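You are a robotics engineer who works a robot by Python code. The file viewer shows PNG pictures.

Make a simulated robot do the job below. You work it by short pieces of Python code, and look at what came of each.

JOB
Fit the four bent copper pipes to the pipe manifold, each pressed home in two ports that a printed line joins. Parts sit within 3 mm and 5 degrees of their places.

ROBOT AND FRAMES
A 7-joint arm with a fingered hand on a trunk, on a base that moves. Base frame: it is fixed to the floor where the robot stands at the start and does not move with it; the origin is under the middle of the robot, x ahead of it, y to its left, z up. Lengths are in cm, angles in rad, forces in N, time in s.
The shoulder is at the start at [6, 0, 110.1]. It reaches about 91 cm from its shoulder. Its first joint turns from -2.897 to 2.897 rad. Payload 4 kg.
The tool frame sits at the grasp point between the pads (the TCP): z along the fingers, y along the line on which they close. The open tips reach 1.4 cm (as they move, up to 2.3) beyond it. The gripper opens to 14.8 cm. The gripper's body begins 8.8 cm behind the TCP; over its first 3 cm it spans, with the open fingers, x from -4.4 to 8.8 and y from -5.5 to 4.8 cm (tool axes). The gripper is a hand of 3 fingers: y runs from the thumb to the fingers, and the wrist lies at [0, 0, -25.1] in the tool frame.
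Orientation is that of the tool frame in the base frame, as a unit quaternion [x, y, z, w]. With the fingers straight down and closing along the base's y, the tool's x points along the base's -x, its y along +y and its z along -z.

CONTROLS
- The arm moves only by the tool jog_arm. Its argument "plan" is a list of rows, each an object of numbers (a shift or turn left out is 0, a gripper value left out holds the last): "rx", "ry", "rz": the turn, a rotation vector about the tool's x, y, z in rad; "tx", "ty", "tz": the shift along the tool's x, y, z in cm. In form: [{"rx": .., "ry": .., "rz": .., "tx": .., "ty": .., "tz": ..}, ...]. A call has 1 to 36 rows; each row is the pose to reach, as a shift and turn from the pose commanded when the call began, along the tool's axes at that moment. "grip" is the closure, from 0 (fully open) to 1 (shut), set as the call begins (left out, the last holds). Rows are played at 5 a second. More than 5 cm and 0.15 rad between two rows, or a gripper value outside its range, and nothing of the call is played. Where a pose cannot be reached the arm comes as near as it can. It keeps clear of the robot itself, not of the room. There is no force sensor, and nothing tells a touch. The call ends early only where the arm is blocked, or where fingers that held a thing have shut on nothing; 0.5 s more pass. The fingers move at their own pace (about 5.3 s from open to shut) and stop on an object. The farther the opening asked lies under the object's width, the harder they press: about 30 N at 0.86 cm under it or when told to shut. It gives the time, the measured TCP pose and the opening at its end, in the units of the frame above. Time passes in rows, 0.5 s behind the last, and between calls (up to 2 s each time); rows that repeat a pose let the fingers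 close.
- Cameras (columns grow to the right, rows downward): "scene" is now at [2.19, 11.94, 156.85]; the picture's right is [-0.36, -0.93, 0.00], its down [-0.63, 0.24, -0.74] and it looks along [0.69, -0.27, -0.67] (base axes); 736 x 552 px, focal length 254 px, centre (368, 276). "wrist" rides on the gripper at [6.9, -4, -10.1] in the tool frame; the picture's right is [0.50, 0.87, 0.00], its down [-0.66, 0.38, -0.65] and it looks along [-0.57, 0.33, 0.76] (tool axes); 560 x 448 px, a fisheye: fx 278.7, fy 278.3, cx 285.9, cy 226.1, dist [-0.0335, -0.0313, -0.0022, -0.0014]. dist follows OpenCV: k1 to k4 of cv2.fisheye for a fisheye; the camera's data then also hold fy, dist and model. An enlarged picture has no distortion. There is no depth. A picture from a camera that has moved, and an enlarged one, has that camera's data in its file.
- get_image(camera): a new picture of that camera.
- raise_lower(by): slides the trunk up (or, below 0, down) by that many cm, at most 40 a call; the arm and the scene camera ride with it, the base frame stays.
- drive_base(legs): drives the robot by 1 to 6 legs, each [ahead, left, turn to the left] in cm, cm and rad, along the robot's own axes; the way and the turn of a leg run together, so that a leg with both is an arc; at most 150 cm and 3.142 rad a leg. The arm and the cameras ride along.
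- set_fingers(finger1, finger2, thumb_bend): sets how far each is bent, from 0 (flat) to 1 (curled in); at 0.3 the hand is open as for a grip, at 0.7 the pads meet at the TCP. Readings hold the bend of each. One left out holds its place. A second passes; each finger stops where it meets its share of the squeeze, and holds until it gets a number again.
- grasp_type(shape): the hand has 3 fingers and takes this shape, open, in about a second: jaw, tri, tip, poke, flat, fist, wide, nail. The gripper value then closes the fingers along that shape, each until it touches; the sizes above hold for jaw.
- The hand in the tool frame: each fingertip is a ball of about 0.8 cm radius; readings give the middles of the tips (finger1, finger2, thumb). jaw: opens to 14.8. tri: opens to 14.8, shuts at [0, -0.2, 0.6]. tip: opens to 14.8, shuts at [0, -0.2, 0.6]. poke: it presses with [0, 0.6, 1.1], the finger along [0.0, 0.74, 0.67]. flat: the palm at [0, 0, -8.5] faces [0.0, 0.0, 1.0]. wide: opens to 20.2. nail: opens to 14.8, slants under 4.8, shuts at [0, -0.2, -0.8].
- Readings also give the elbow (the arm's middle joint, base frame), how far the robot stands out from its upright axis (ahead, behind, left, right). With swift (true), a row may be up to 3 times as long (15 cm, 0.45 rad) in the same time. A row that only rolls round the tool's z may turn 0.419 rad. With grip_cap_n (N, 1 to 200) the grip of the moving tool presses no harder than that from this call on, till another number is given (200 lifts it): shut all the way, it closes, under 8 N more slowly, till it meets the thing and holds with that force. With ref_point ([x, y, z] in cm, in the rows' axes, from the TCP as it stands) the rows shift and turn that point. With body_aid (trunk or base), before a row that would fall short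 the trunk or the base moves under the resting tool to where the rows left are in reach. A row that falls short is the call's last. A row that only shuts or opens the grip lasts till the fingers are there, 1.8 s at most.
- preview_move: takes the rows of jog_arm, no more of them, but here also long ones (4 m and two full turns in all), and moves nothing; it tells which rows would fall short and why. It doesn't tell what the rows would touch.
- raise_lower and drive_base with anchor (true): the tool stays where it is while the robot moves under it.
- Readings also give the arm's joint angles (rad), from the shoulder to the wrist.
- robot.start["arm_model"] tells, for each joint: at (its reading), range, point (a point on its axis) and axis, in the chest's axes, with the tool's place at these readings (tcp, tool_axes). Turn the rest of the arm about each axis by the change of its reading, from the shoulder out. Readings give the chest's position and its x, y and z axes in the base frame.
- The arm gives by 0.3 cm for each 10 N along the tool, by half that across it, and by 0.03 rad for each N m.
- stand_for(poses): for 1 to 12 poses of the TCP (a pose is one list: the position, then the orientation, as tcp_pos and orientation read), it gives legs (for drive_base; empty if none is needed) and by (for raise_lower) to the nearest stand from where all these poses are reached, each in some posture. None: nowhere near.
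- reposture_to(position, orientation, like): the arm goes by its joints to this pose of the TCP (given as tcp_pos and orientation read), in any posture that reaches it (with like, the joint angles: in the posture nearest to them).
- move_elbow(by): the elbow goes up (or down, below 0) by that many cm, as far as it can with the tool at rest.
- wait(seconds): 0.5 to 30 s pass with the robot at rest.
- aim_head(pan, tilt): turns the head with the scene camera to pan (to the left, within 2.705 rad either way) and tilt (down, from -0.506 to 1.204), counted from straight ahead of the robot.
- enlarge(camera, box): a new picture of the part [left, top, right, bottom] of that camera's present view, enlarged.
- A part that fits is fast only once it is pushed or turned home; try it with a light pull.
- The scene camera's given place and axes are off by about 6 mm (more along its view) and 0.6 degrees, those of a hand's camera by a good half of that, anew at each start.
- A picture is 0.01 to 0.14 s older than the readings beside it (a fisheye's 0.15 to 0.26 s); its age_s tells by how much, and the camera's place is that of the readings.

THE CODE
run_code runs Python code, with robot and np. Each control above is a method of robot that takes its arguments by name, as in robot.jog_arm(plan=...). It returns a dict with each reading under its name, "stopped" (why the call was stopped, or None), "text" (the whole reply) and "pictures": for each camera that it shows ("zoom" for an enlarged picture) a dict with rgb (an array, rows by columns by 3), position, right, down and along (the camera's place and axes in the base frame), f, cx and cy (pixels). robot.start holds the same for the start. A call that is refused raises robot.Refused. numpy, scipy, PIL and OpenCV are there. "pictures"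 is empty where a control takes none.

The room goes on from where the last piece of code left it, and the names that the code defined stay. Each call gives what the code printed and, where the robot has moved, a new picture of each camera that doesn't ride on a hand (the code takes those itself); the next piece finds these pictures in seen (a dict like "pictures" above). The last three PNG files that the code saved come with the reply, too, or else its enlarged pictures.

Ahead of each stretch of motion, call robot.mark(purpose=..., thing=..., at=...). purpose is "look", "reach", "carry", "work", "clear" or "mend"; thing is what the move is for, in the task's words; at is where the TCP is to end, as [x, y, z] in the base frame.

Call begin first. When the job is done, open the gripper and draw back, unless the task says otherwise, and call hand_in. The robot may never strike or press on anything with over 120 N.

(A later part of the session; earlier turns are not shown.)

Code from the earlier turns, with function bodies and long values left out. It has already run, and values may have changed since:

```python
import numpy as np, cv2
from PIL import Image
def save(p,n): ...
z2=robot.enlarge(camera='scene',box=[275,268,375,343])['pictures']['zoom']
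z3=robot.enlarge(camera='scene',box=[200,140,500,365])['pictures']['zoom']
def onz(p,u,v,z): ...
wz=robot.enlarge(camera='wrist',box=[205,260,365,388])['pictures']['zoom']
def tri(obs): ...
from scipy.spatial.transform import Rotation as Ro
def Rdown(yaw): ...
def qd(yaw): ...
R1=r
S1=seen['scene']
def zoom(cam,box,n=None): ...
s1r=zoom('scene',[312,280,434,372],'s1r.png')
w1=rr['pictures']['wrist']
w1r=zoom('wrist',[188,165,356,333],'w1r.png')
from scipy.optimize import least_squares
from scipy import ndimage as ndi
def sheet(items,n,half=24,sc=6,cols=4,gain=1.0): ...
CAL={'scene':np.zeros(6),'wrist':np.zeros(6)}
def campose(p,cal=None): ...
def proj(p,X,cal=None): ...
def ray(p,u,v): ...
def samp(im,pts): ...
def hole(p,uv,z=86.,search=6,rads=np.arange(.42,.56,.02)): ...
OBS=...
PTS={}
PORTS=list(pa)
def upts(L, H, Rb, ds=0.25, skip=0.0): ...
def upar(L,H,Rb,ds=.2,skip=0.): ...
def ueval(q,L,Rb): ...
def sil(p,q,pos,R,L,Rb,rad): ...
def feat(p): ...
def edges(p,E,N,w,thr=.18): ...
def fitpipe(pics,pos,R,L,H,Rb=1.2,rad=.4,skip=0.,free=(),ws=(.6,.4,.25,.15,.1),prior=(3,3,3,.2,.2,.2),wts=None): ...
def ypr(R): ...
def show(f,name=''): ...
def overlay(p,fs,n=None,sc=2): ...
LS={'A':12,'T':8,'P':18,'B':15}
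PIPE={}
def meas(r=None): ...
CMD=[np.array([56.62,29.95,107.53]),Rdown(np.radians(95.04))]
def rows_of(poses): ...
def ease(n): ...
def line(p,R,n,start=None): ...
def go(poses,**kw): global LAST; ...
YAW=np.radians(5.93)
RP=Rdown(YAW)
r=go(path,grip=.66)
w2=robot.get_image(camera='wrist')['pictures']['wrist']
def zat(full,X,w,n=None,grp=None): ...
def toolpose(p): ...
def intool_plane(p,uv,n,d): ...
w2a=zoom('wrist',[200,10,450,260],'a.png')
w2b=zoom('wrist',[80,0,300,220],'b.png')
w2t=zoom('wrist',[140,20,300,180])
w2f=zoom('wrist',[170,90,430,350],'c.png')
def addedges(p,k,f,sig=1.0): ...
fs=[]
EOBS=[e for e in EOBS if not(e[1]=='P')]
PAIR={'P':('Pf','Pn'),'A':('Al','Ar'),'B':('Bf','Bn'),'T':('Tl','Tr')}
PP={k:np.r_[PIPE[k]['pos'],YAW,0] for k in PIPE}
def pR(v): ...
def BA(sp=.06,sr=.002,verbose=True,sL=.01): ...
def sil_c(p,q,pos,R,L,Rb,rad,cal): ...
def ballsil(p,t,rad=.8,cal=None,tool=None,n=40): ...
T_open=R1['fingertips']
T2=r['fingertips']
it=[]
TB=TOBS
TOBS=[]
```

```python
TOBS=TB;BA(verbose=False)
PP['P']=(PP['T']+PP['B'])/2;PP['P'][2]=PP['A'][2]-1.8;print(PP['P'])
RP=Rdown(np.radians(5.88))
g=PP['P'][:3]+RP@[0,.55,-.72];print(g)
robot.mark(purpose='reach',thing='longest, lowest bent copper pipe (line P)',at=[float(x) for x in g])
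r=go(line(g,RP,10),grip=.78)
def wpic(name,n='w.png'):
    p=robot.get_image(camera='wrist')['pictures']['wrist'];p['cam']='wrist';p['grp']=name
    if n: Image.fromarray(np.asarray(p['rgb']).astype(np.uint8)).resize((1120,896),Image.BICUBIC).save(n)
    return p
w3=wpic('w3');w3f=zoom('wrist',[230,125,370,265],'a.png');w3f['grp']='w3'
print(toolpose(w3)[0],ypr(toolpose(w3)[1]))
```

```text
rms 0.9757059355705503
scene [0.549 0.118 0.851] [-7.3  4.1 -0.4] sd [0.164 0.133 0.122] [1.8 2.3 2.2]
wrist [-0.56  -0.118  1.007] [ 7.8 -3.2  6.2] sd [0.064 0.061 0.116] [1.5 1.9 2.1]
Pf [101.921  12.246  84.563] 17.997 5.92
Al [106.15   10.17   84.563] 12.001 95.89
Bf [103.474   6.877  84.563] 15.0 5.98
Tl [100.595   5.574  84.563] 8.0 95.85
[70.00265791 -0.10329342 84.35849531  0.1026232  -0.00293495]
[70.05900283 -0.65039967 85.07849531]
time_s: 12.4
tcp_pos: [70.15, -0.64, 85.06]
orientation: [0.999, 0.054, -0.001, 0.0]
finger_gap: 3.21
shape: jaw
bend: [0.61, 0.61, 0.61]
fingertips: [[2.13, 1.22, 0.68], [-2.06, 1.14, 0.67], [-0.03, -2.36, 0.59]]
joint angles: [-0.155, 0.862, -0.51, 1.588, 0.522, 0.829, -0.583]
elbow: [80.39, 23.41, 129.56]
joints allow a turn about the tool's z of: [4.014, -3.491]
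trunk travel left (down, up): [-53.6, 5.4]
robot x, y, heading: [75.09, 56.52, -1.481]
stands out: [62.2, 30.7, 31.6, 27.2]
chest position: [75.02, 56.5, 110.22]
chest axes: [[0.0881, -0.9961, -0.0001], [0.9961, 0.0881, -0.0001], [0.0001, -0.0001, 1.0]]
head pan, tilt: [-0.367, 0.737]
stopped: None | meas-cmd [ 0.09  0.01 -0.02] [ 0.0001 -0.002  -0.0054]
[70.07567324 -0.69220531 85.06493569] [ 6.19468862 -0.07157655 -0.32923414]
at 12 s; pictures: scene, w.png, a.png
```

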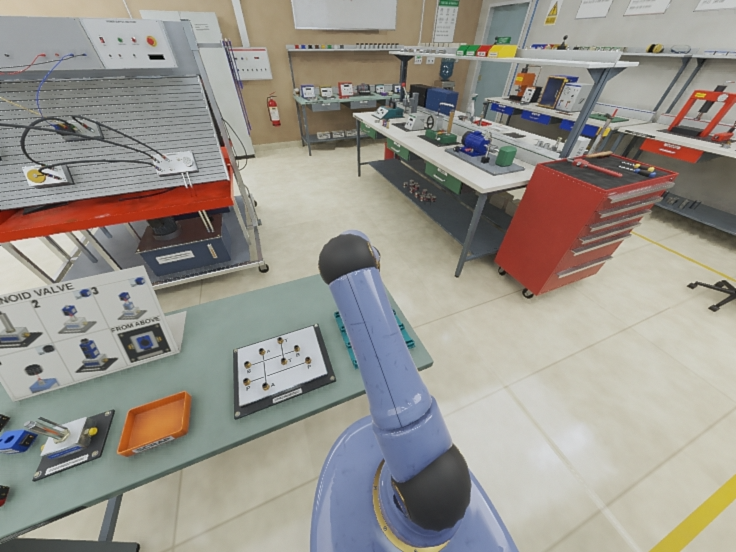

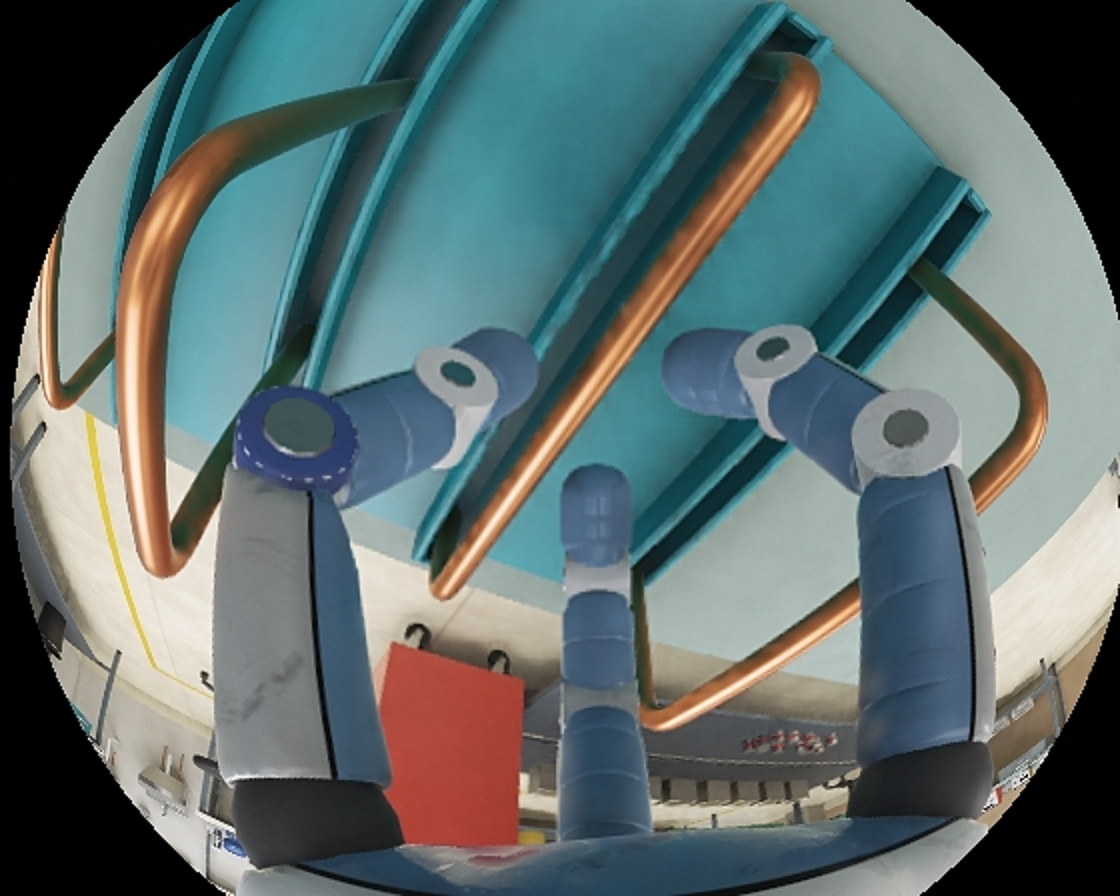

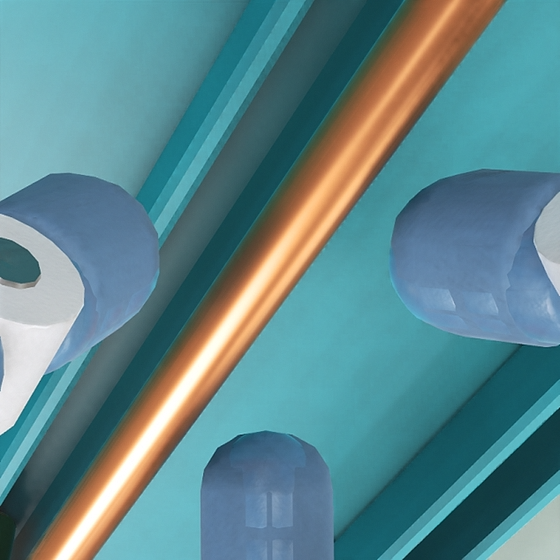

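```python
def edges(p,E,N,w,thr=.15):
    F,I=feat(p);s=np.arange(-w,w+.01,.25);Q=E[:,None]+s[None,:,None]*N[:,None];d=N[:,None]
    cu=samp(F,Q-2.*d)-samp(F,Q+2.*d)
    LI=p.setdefault('_L',np.sqrt(I)*16)
    g=np.sqrt(sum((samp(LI[...,c],Q-.7*d)-samp(LI[...,c],Q+.7*d))**2 for c in range(3)))
    sc=g*np.clip(cu,0,.35)*(samp(F,Q-2*d)>-.25)*(samp(F,Q+3*d)<.15)
    j=sc.argmax(1);i=np.arange(len(E));h,wd=F.shape
    for _ in range(4):
        jm=np.clip(j-1,0,len(s)-1);jp=np.clip(j+1,0,len(s)-1)
        j=np.where((g[i,jp]>g[i,j])&(g[i,jp]>=g[i,jm]),jp,np.where(g[i,jm]>g[i,j],jm,j))
    X=Q[i,j]
    ok=(cu[i,j]>thr)&(g[i,j]>6)&(j>0)&(j<len(s)-1)&(X[:,0]>3)&(X[:,1]>3)&(X[:,0]<wd-4)&(X[:,1]<h-4)&(sc.max(1)>0)
    return X,ok
HS={'P':4.4,'A':6.2,'B':8.0,'T':9.8}
def pipezooms(w,pos,R,k):
    L,H=LS[k],HS[k];out=[]
    for s in (1,-1):
        c=proj(w,pos+np.array([[s*L/2,0,H+1],[s*(L/2-1),0,0],[s*L/2,0,1]])@R.T);lo,hi=c.min(0),c.max(0)
        wd=max(96,(hi-lo).max()+50);m=(lo+hi)/2;l=np.clip(m[0]-wd/2,0,560-wd);t=np.clip(m[1]-wd/2,0,448-wd)
        p=zoom('wrist',[l,t,l+wd,t+wd]);p['grp']=w['grp'];out.append(p)
    out.append(zat(w,pos+R@[1.5,0,0],150))
    return out
def intool(w,f):
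    tp,tR=toolpose(w);o,Rc=campose(w);o0,Rc0=campose(w,{'wrist':CAL['wrist']})
    pos=o0+Rc0@Rc.T@(f['pos']-o);R=Rc0@Rc.T@f['R']
    return tR.T@(pos-tp),tR.T@R
def showtool(w,f):
    a,b=intool(w,f);print('in tool',np.round(a,3),'rot deg',np.round(np.degrees(Ro.from_matrix(b).as_rotvec()),2),'sd',np.round(f['sd'],4));return a,b
def trio(zs,fs,n,sc=1): Image.fromarray(np.hstack([overlay(p,fs,sc=sc) for p in zs])).save(n)
zs3=pipezooms(w3,PP['P'][:3],RP,'P')
f3=fitpipe(zs3,PP['P'][:3],RP,18,4.4,Rb=1.4,rad=.395,skip=1.0,ws=(.15,.1,.06),prior=(.2,.2,.2,.005,.005,.005));show(f3);showtool(w3,f3)
trio(zs3,[f3],'a.png')
```

```text
[70.094 -0.127 84.275] yaw,lean,pitch [ 5.39 -0.26 -1.58] L,Rb,r [18.     1.4    0.395] [31, 83, 90] 0.36
in tool [ 0.084 -0.561  0.789] rot deg [-0.17 -1.25  0.8 ] sd [0.031  0.0081 0.0277 0.0042 0.0049 0.0018]
at 12 s; pictures: a.png
```

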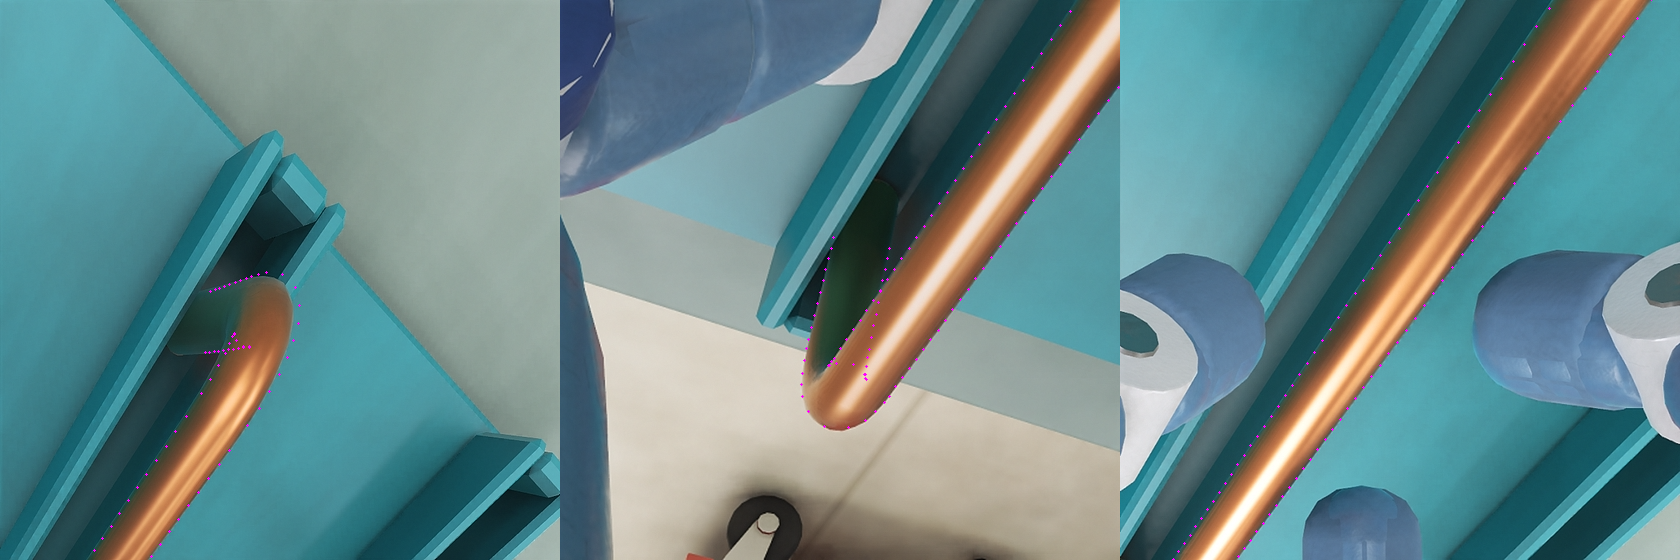

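```python
g2=g+RP@[0,-.13,.05]
r=go(line(g2,RP,4),grip=1.0)
w4=wpic('w4');zs4=pipezooms(w4,PP['P'][:3],RP,'P')
f4=dict(f3);f4['pos']=PP['P'][:3];f4['R']=RP;trio(zs4,[f4],'a.png')
```

```text
time_s: 15.1
tcp_pos: [70.07, -0.53, 84.93]
orientation: [0.999, 0.054, -0.001, 0.0]
finger_gap: 0.42
shape: jaw
bend: [0.7, 0.69, 0.67]
fingertips: [[0.55, 0.35, 0.69], [-0.91, 0.34, 0.67], [0.04, -1.28, 0.64]]
joint angles: [-0.154, 0.862, -0.508, 1.593, 0.524, 0.824, -0.586]
elbow: [80.39, 23.41, 129.56]
joints allow a turn about the tool's z of: [4.014, -3.491]
trunk travel left (down, up): [-53.6, 5.4]
robot x, y, heading: [75.09, 56.52, -1.481]
stands out: [62.1, 30.7, 31.6, 27.2]
chest position: [75.02, 56.5, 110.22]
chest axes: [[0.0881, -0.9961, -0.0001], [0.9961, 0.0881, 0.0], [0.0001, -0.0001, 1.0]]
head pan, tilt: [-0.367, 0.737]
stopped: None | meas-cmd [ 0.02 -0.01 -0.1 ] [ 0.0001 -0.002  -0.0054]
at 15 s; pictures: scene, w.png, a.png
```

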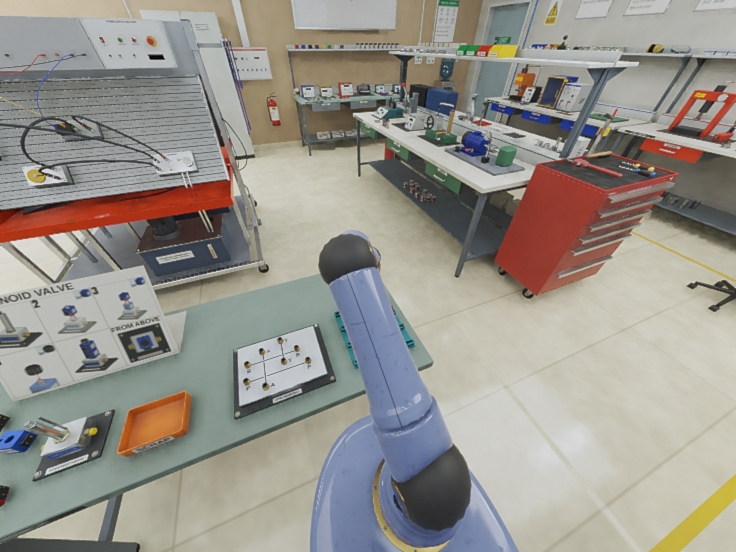

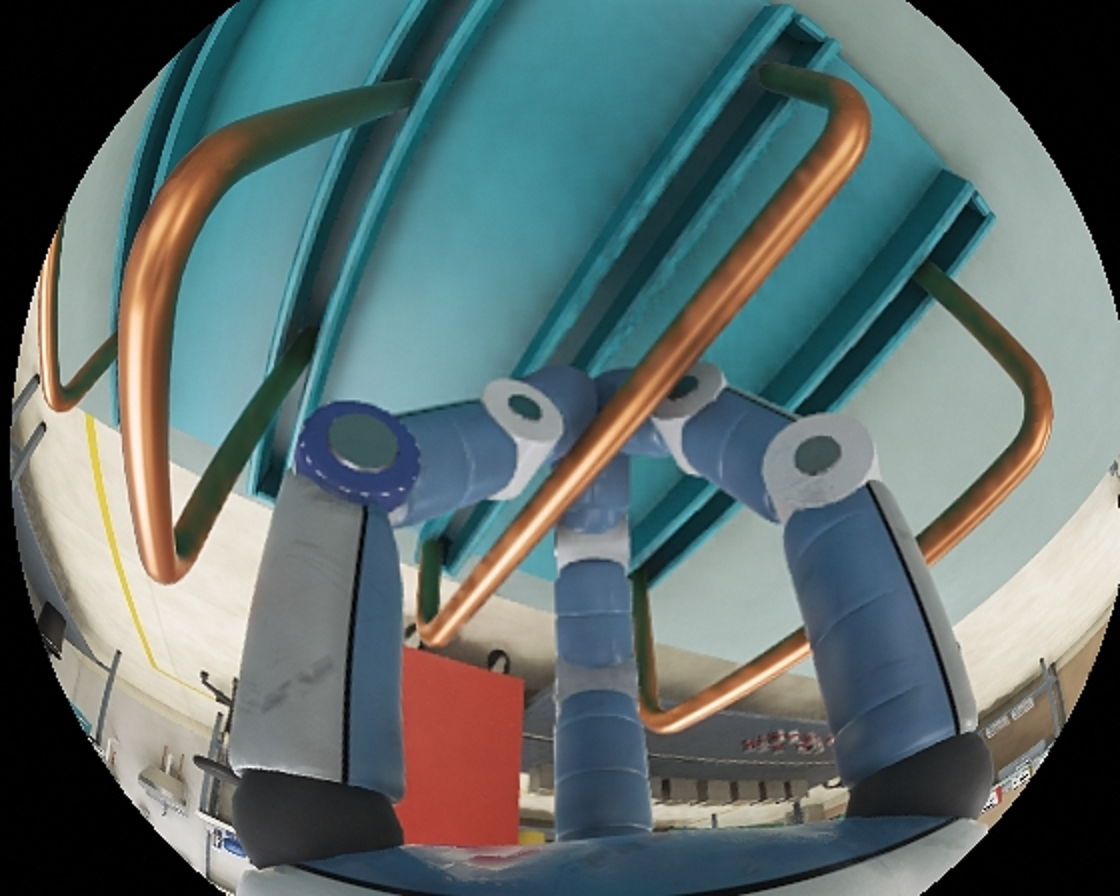

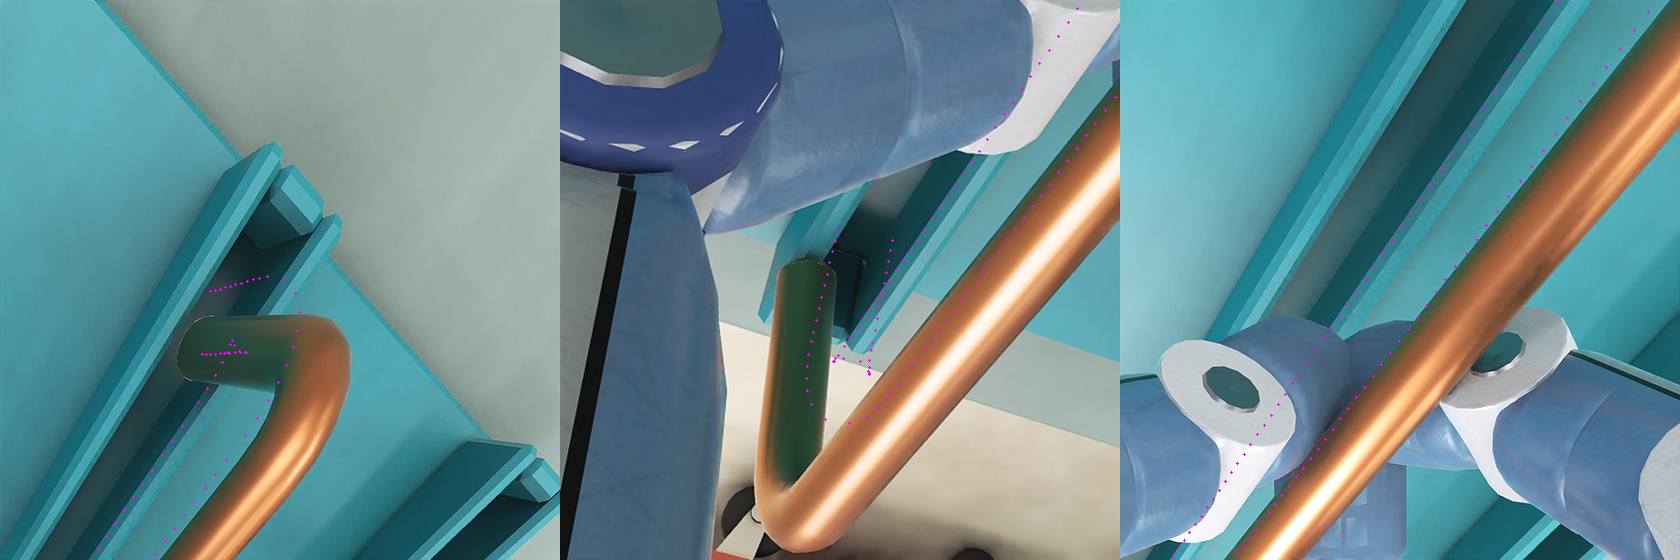

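```python
def fitpts(obs,pos,R,k,H=None,Rb=1.4):
    L=LS[k];H=H or HS[k];c=Rb*(1-np.sqrt(.5))
    M={'e+':[L/2,0,H],'e-':[-L/2,0,H],'b+':[L/2-c,0,c],'b-':[-L/2+c,0,c]}
    def res(x):
        R2=R@Ro.from_rotvec(x[3:]).as_matrix()
        return np.concatenate([proj(p,pos+x[:3]+R2@M[n])-np.array(uv) for p,n,uv in obs]+[x/np.array([2,2,2,.2,.2,.2])])
    s=least_squares(res,np.zeros(6));print('res',np.round(s.fun[:-6],1))
    return pos+s.x[:3],R@Ro.from_rotvec(s.x[3:]).as_matrix()
a_,b_=fitpts([(zs4[0],'e+',(203,348)),(zs4[0],'b+',(318,360)),(zs4[1],'e-',(247,277)),(zs4[1],'b-',(234,512))],PP['P'][:3],RP,'P')
print(a_,ypr(b_))
f4=fitpipe(zs4,a_,b_,18,4.4,Rb=1.4,rad=.395,ws=(.12,.08,.05),prior=(.3,.3,.3,.03,.02,.02));show(f4);showtool(w4,f4)
trio(zs4,[f4],'a.png')
p=zoom('wrist',[235,160,365,290],'b.png');Image.open('b.png').resize((1120,1120),Image.BICUBIC).save('b.png')
```

```text
res [-4.4  2.3  2.7 -0.8  2.3 -4.2 -1.5  2.8]
[70.33322935 -0.2683367  85.54963028] [ 2.59698732  3.86062531 -5.49007958]
 [69.86  -0.313 85.766] yaw,lean,pitch [ 3.64  6.21 -1.54] L,Rb,r [18.     1.4    0.395] [18, 78, 69] 0.21
in tool [-0.127 -0.273 -0.815] rot deg [ 6.43 -1.24  2.59] sd [0.024  0.0141 0.0317 0.0031 0.0047 0.0029]
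at 15 s; pictures: a.png, b.png
```

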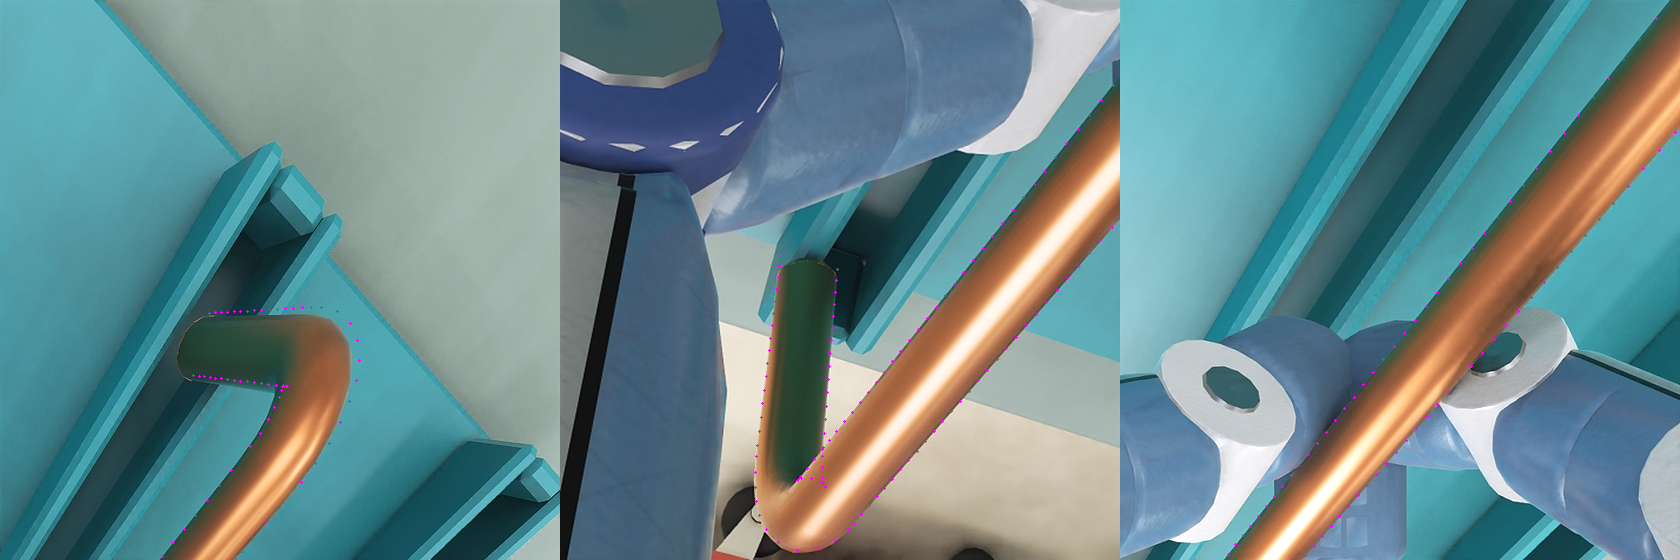

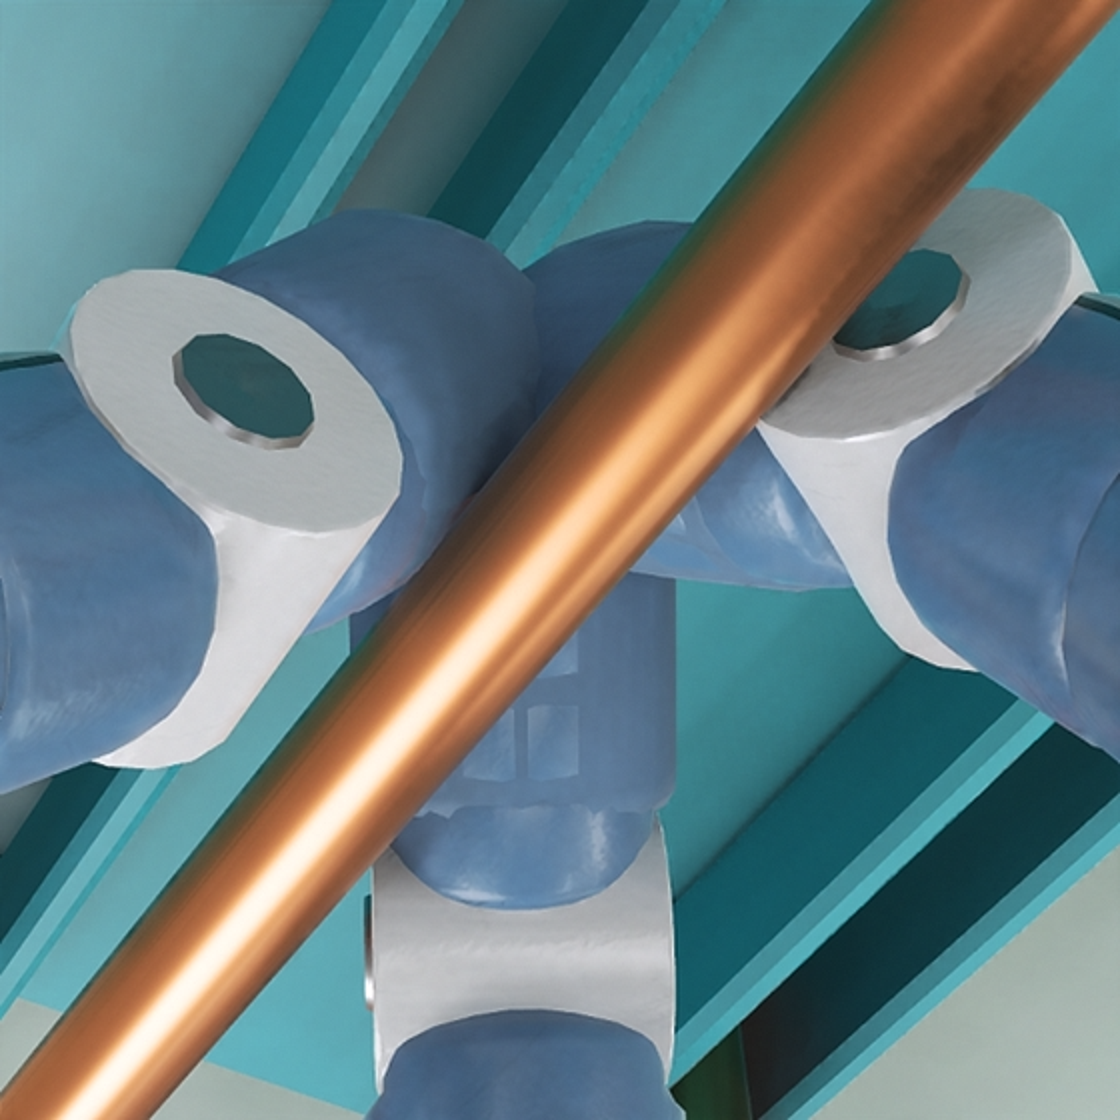

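```python
def upar(L,H,Rb,ds=.1,skip=0.):
    q=[]
    for s in(-1,1):
        q+=[(0,s,z) for z in np.arange(H-skip-.1,Rb,-ds)]+[(1,s,a) for a in np.arange(.01,np.pi/2,.035)]
        if skip==0: q+=[(3,s,a) for a in np.arange(.05,1.45,.1)]
    q+=[(2,0,x) for x in np.arange(-L/2+Rb,L/2-Rb,ds*1.5)]
    return np.array(q)
def sil3(p,q,pos,R,L,Rb,rad,H):
    o,_=campose(p);o=R.T@(o-pos);P,T=ueval(q,L,Rb);m=q[:,0]==3
    P[m]=np.c_[q[m,1]*L/2,0*q[m,1],H+0*q[m,1]];T[m]=[0,0,1]
    v=P-o;n=np.cross(T,v);dn=np.linalg.norm(n,axis=1)[:,None];n/=dn;b=np.cross(n,T)  # b: away from camera, normal to T
    sb=np.clip(rad/dn,0,.999);cb=np.sqrt(1-sb**2)
    n1=n*cb-b*sb;n2=-n*cb-b*sb
    a=q[m,2][:,None];n1[m]=-b[m]*np.cos(a)+n[m]*np.sin(a);n2[m]=-b[m]*np.cos(a)-n[m]*np.sin(a)
    Pn=np.vstack([P,P]);nn=np.vstack([n1,n2]);TT=np.vstack([T,T]);mm=np.r_[m,m];X=Pn+rad*nn
    out=nn.copy();out[mm]=[0,0,1];TT[mm]=np.cross(TT[mm],nn[mm])
    return X,TT,out,o,mm
def sil(p,q,pos,R,L,Rb,rad,H,full=True):
    X,T,out,o,mm=sil3(p,q,pos,R,L,Rb,rad,H);W=lambda A:proj(p,A@R.T+pos)
    E=W(X)
    if not full: return E
    t=W(X+.01*T)-E;t/=np.linalg.norm(t,axis=1)[:,None];N=np.c_[t[:,1],-t[:,0]];N*=np.sign(((W(X+.01*out)-E)*N).sum(1))[:,None]
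    C,_=ueval(q[(q[:,0]<3)&~((q[:,0]==0)&(q[:,2]>H-1.2))],L,Rb);d=X-o;d/=np.linalg.norm(d,axis=1)[:,None];Cv=C-o
    dist=np.sqrt(np.clip((Cv**2).sum(1)[None]-(d@Cv.T)**2,0,None)).min(1)
    oc,Rc=campose(p);vis=(dist>rad-.006)&(((X@R.T+pos)-oc)@Rc[:,2]>1)
    return E,N,vis
def edges(p,E,N,w):
    if '_L2' not in p: p['_L2']=np.sqrt(ndi.gaussian_filter(np.asarray(p['rgb']).astype(float),(.7,.7,0))+8)*16
    LI=p['_L2'];s=np.arange(-w,w+.01,.25);Q=E[:,None]+s[None,:,None]*N[:,None];d=N[:,None];t=np.stack([d[...,1],-d[...,0]],-1)
    g=np.sqrt(sum((sum(samp(LI[...,c],Q+k*t-.7*d)-samp(LI[...,c],Q+k*t+.7*d) for k in(-1.5,0,1.5))/3)**2 for c in range(3)))
    j=(g*np.exp(-.5*(s/(w*.9))**2)).argmax(1);i=np.arange(len(E));h,wd=LI.shape[:2]
    for _ in range(6):
        jm=np.clip(j-1,0,len(s)-1);jp=np.clip(j+1,0,len(s)-1)
        j=np.where((g[i,jp]>g[i,j])&(g[i,jp]>=g[i,jm]),jp,np.where(g[i,jm]>g[i,j],jm,j))
    X=Q[i,j]
    return X,(g[i,j]>6)&(j>0)&(j<len(s)-1)&(X[:,0]>3)&(X[:,1]>3)&(X[:,0]<wd-4)&(X[:,1]<h-4)
def fitpipe(pics,pos,R,L,H,Rb=1.4,rad=.4,skip=0.,free=(),ws=(8,5,3,2),prior=(.5,.5,.5,.05,.05,.05),mask=None):
    q=upar(L,H,Rb,skip=skip);g={'L':L,'Rb':Rb,'rad':rad,'H':H};x=np.r_[np.zeros(6),[g[f] for f in free]];x0=x.copy()
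    def mdl(x):
        gg=dict(g);gg.update(zip(free,x[6:]));return pos+x[:3],R@Ro.from_rotvec(x[3:6]).as_matrix(),gg['L'],gg['Rb'],gg['rad'],gg['H']
    for w in ws:
        D=[]
        for p in pics:
            E,N,vis=sil(p,q,*mdl(x));X,ok=edges(p,np.nan_to_num(E),np.nan_to_num(N),w);ok&=vis
            if mask: ok&=mask(p,X)
            D.append((p,X,N,ok))
        def res(x): return np.concatenate([((sil(p,q,*mdl(x),full=False)-X)*N).sum(1)[ok] for p,X,N,ok in D]+[np.tile(x[:6]/np.array(prior)/4,64),(x[6:]-x0[6:])/.2])
        s=least_squares(res,x,loss='cauchy',f_scale=max(.6,w/3),x_scale='jac');x=s.x
    sd=np.sqrt(np.diag(np.linalg.pinv(s.jac.T@s.jac)));m=mdl(x);n=[int(d[3].sum()) for d in D]
    return dict(pos=m[0],R=m[1],L=m[2],Rb=m[3],rad=m[4],H=m[5],sd=sd,n=n,med=np.median(np.abs(s.fun[:sum(n)])),q=q)
def show(f,name=''): print(name,np.round(f['pos'],3),'yaw,lean,pitch',np.round(ypr(f['R']),2),'L,Rb,r,H',np.round([f['L'],f['Rb'],f['rad'],f['H']],3),f['n'],round(f['med'],2))
def overlay(p,fs,n=None,sc=2):
    im=cv2.resize(np.asarray(p['rgb']).astype(np.uint8),None,fx=sc,fy=sc,interpolation=cv2.INTER_CUBIC)
    for f in fs:
        E,N,vis=sil(p,f['q'],f['pos'],f['R'],f['L'],f['Rb'],f['rad'],f['H'])
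        for e in E[vis]:
            if np.abs(e).max()<3000: cv2.circle(im,(int(round((e[0]+.5)*sc-.5)),int(round((e[1]+.5)*sc-.5))),1 if sc>1 else 0,(255,0,255),-1)
    if n: Image.fromarray(im).save(n)
    return im
f4=fitpipe(zs4,f4['pos'],f4['R'],18,4.4,free=('H','Rb','rad'),ws=(12,8,5,3,2));show(f4);showtool(w4,f4)
overlay(zs4[0],[f4],'a.png');overlay(zs4[1],[f4],'b.png');
f3=fitpipe(zs3,PP['P'][:3],RP,18,4.4,skip=1.,free=('Rb','rad'),ws=(8,5,3,2));show(f3);showtool(w3,f3)
trio(zs3,[f3],'c.png')
```

```text
[69.725 -0.305 85.801] yaw,lean,pitch [ 3.9   6.08 -1.04] L,Rb,r,H [18.     1.427  0.395  4.119] [169, 206, 95] 0.24
in tool [-0.261 -0.296 -0.849] rot deg [ 6.28 -0.76  2.31] sd [0.0084 0.0037 0.0086 0.0013 0.0012 0.0007 0.0087 0.0115 0.0008]
 [69.874 -0.099 84.39 ] yaw,lean,pitch [6.08 0.26 0.07] L,Rb,r,H [18.     1.422  0.399  4.4  ] [120, 142, 120] 0.23
in tool [-0.133 -0.612  0.675] rot deg [0.33 0.4  0.11] sd [0.0145 0.0049 0.0153 0.0027 0.0023 0.0008 0.0247 0.001 ]
at 15 s; pictures: a.png, b.png, c.png
```

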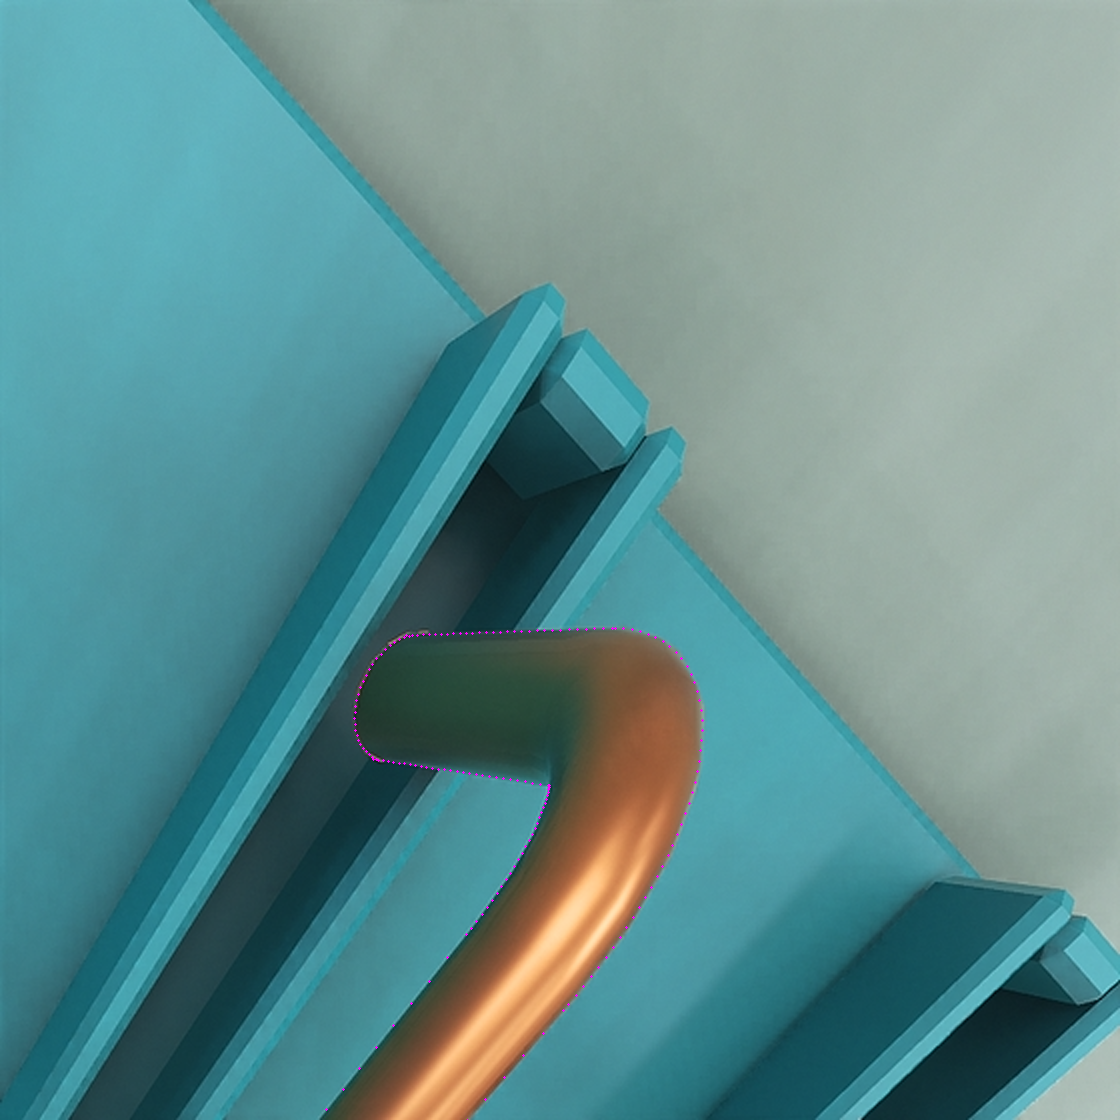

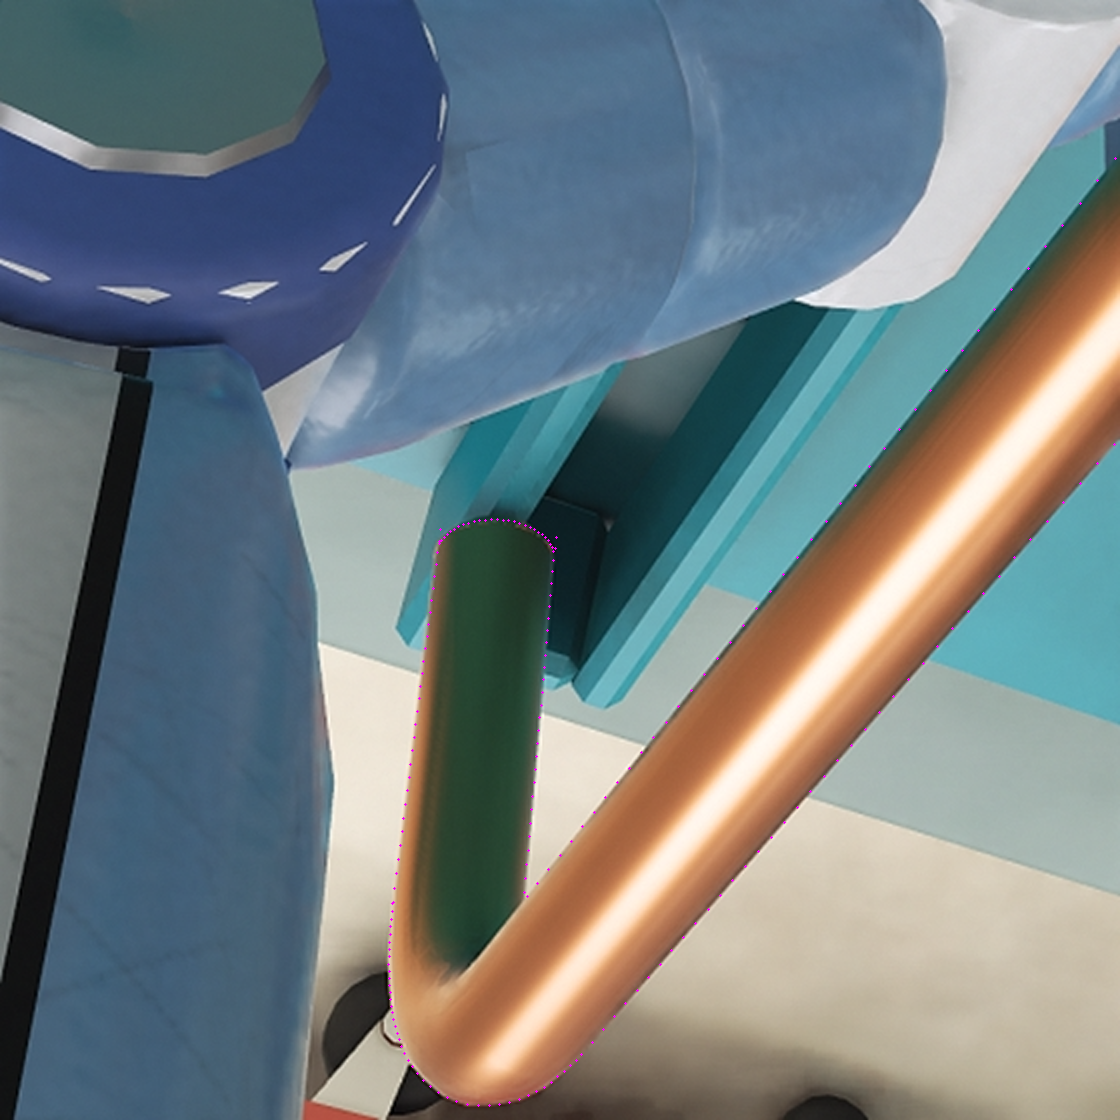

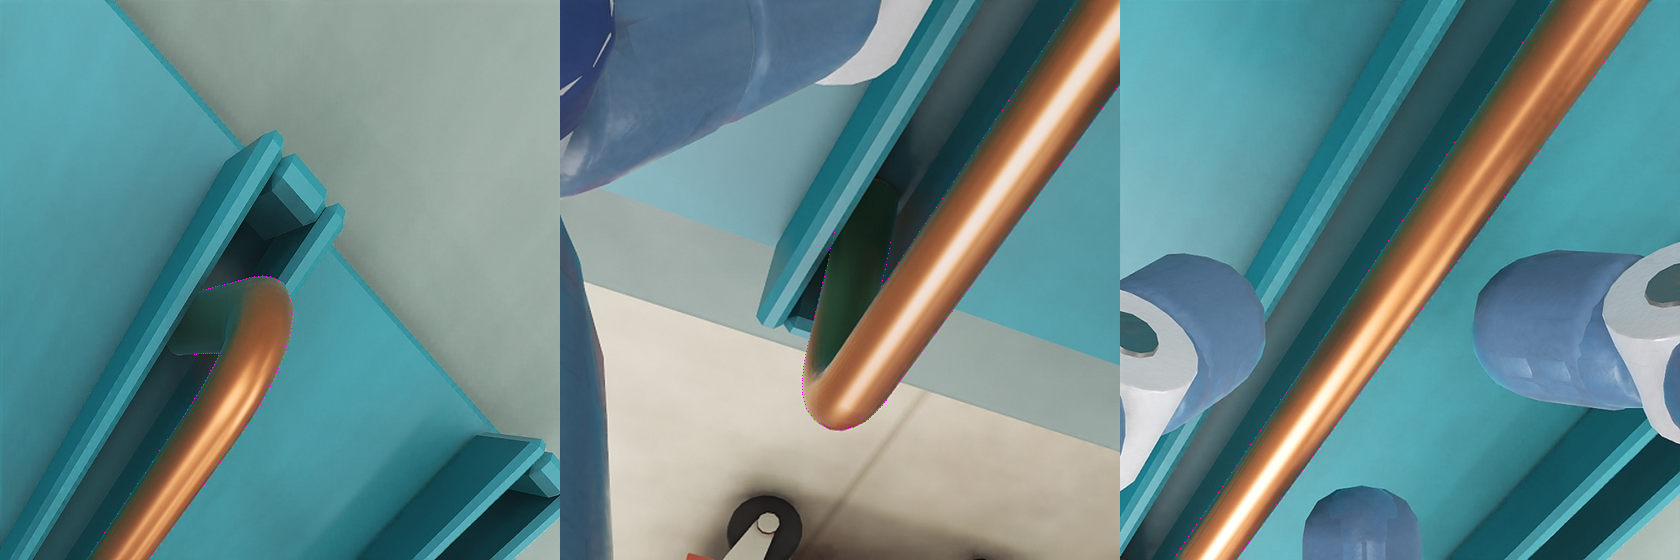

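```python
HS={'P':4.12,'A':5.92,'B':7.72,'T':9.52}
cP=(PTS['Pf']+PTS['Pn'])/2
robot.mark(purpose='carry',thing='bent copper pipe for line P',at=[float(cP[0]),float(cP[1]-.5),87.5])
r=go(line(CMD[0]+[0,0,4],RP,9))
w5=wpic('w5');tp,tR=toolpose(w5);p0=tp+tR@[-.25,-.5,-.4]
zs5=pipezooms(w5,p0,tR,'P')
f5=dict(f4);f5.update(pos=p0,R=tR);trio(zs5,[f5],'a.png')
```

```text
time_s: 17.4
tcp_pos: [70.14, -0.63, 89.03]
orientation: [0.999, 0.054, -0.001, 0.0]
finger_gap: 0.28
shape: jaw
bend: [0.71, 0.71, 0.68]
fingertips: [[0.41, 0.06, 0.6], [-0.47, 0.05, 0.52], [-0.01, -0.8, 0.35]]
joint angles: [-0.188, 0.792, -0.56, 1.587, 0.499, 0.904, -0.569]
elbow: [80.75, 24.74, 131.62]
joints allow a turn about the tool's z of: [4.014, -3.491]
trunk travel left (down, up): [-53.6, 5.4]
robot x, y, heading: [75.09, 56.52, -1.481]
stands out: [62.0, 30.7, 31.6, 27.2]
chest position: [75.08, 56.43, 110.19]
chest axes: [[0.0881, -0.9961, -0.0002], [0.9961, 0.0881, -0.0001], [0.0001, -0.0001, 1.0]]
head pan, tilt: [-0.367, 0.737]
stopped: None | meas-cmd [ 0.09 -0.11  0.  ] [ 0.0001 -0.002  -0.0054]
at 17 s; pictures: scene, w.png, a.png
```

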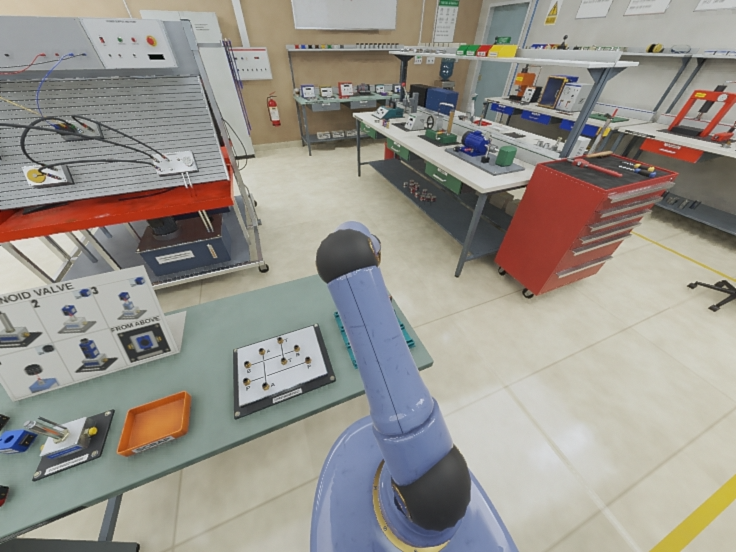

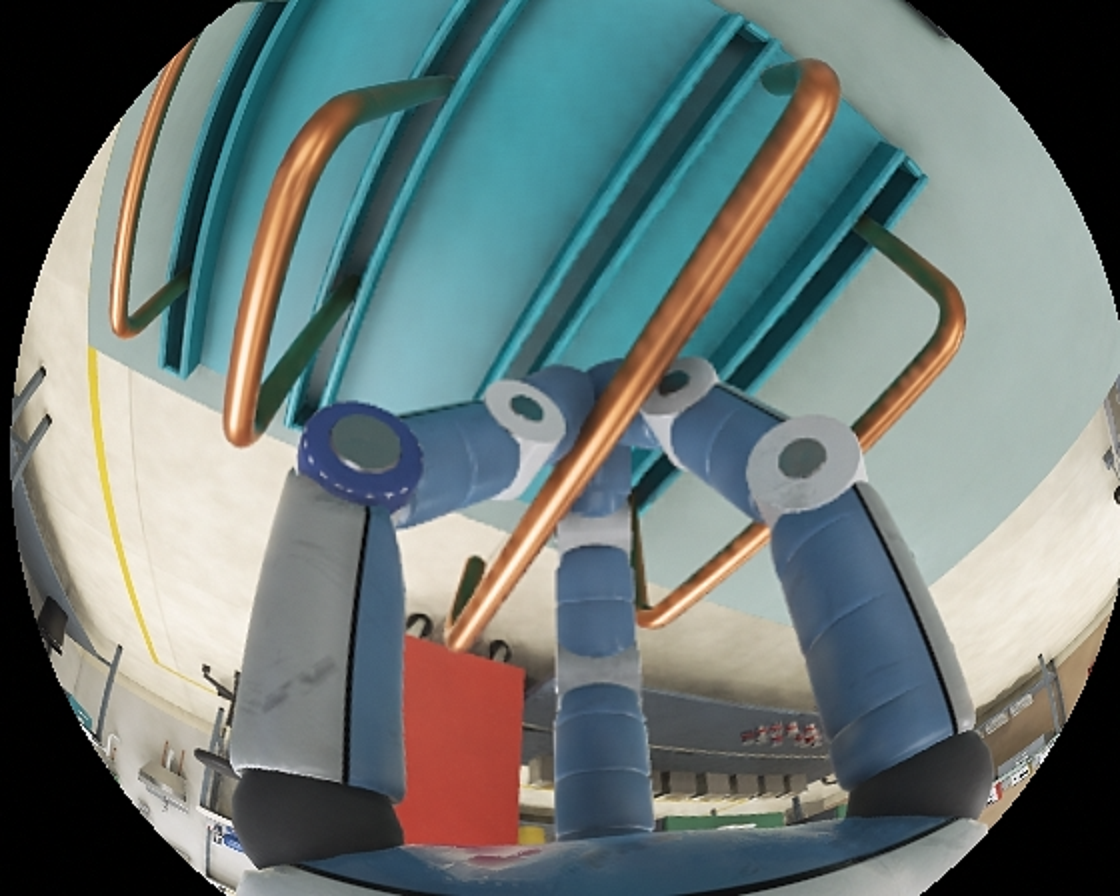

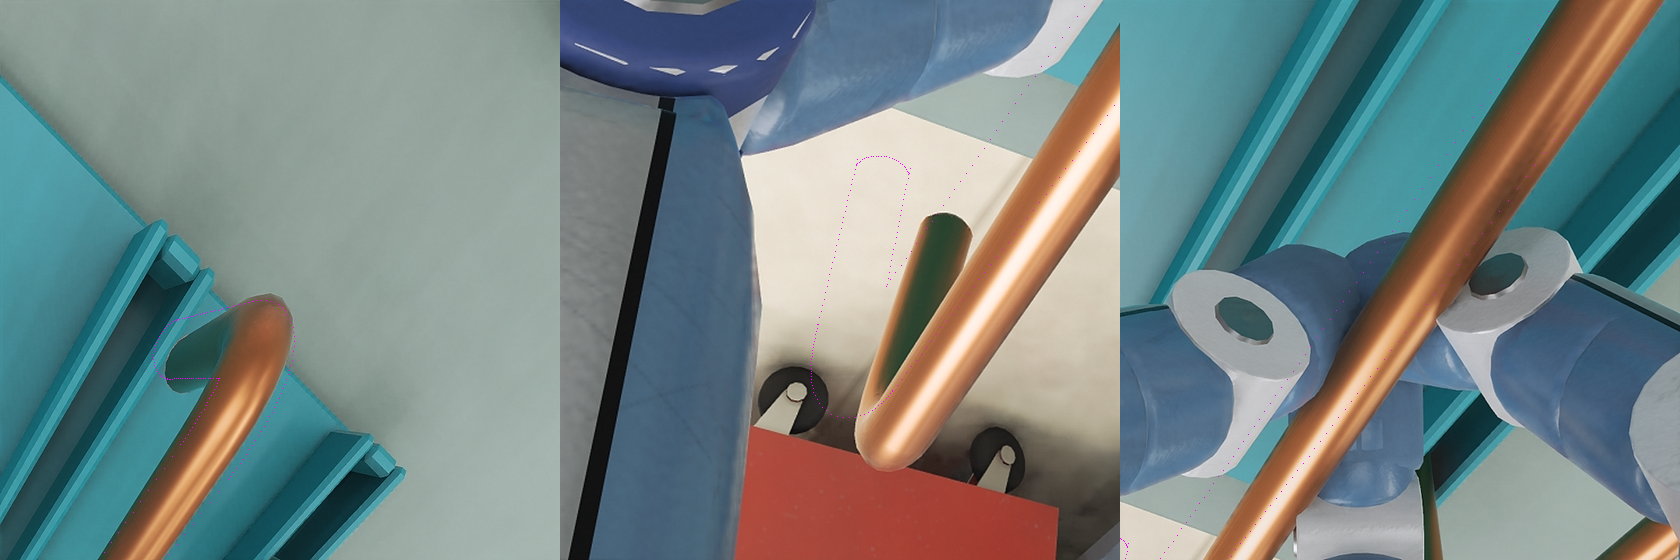

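```python
a_,b_=fitpts([(zs5[0],'e+',(193,360)),(zs5[0],'b+',(261,338)),(zs5[1],'e-',(386,232)),(zs5[1],'b-',(331,434))],p0,tR,'P')
print(a_,ypr(b_))
f5=fitpipe(zs5,a_,b_,18,4.12,free=('H','rad'),Rb=1.42,ws=(20,12,8,5,3,2),prior=(1,1,1,.1,.1,.1));show(f5);showtool(w5,f5)
trio(zs5,[f5],'a.png')
p=zoom('wrist',[235,160,365,290],'b.png');Image.open('b.png').resize((1120,1120),Image.BICUBIC).save('b.png')
```

```text
res [-1.4 -1.4  1.2  1.   0.7  2.3 -0.7 -1.9]
[70.25510036 -0.21791323 89.55594598] [ 8.03266617 -7.72277052 -4.59413557]
 [69.903 -0.229 89.703] yaw,lean,pitch [ 8.65 -7.42 -2.47] L,Rb,r,H [18.     1.42   0.394  4.124] [142, 167, 100] 0.25
in tool [-0.145 -0.292 -0.689] rot deg [-7.31 -1.96 -2.72] sd [0.0142 0.0037 0.0131 0.0009 0.0021 0.0005 0.0106 0.001 ]
at 17 s; pictures: a.png, b.png
```

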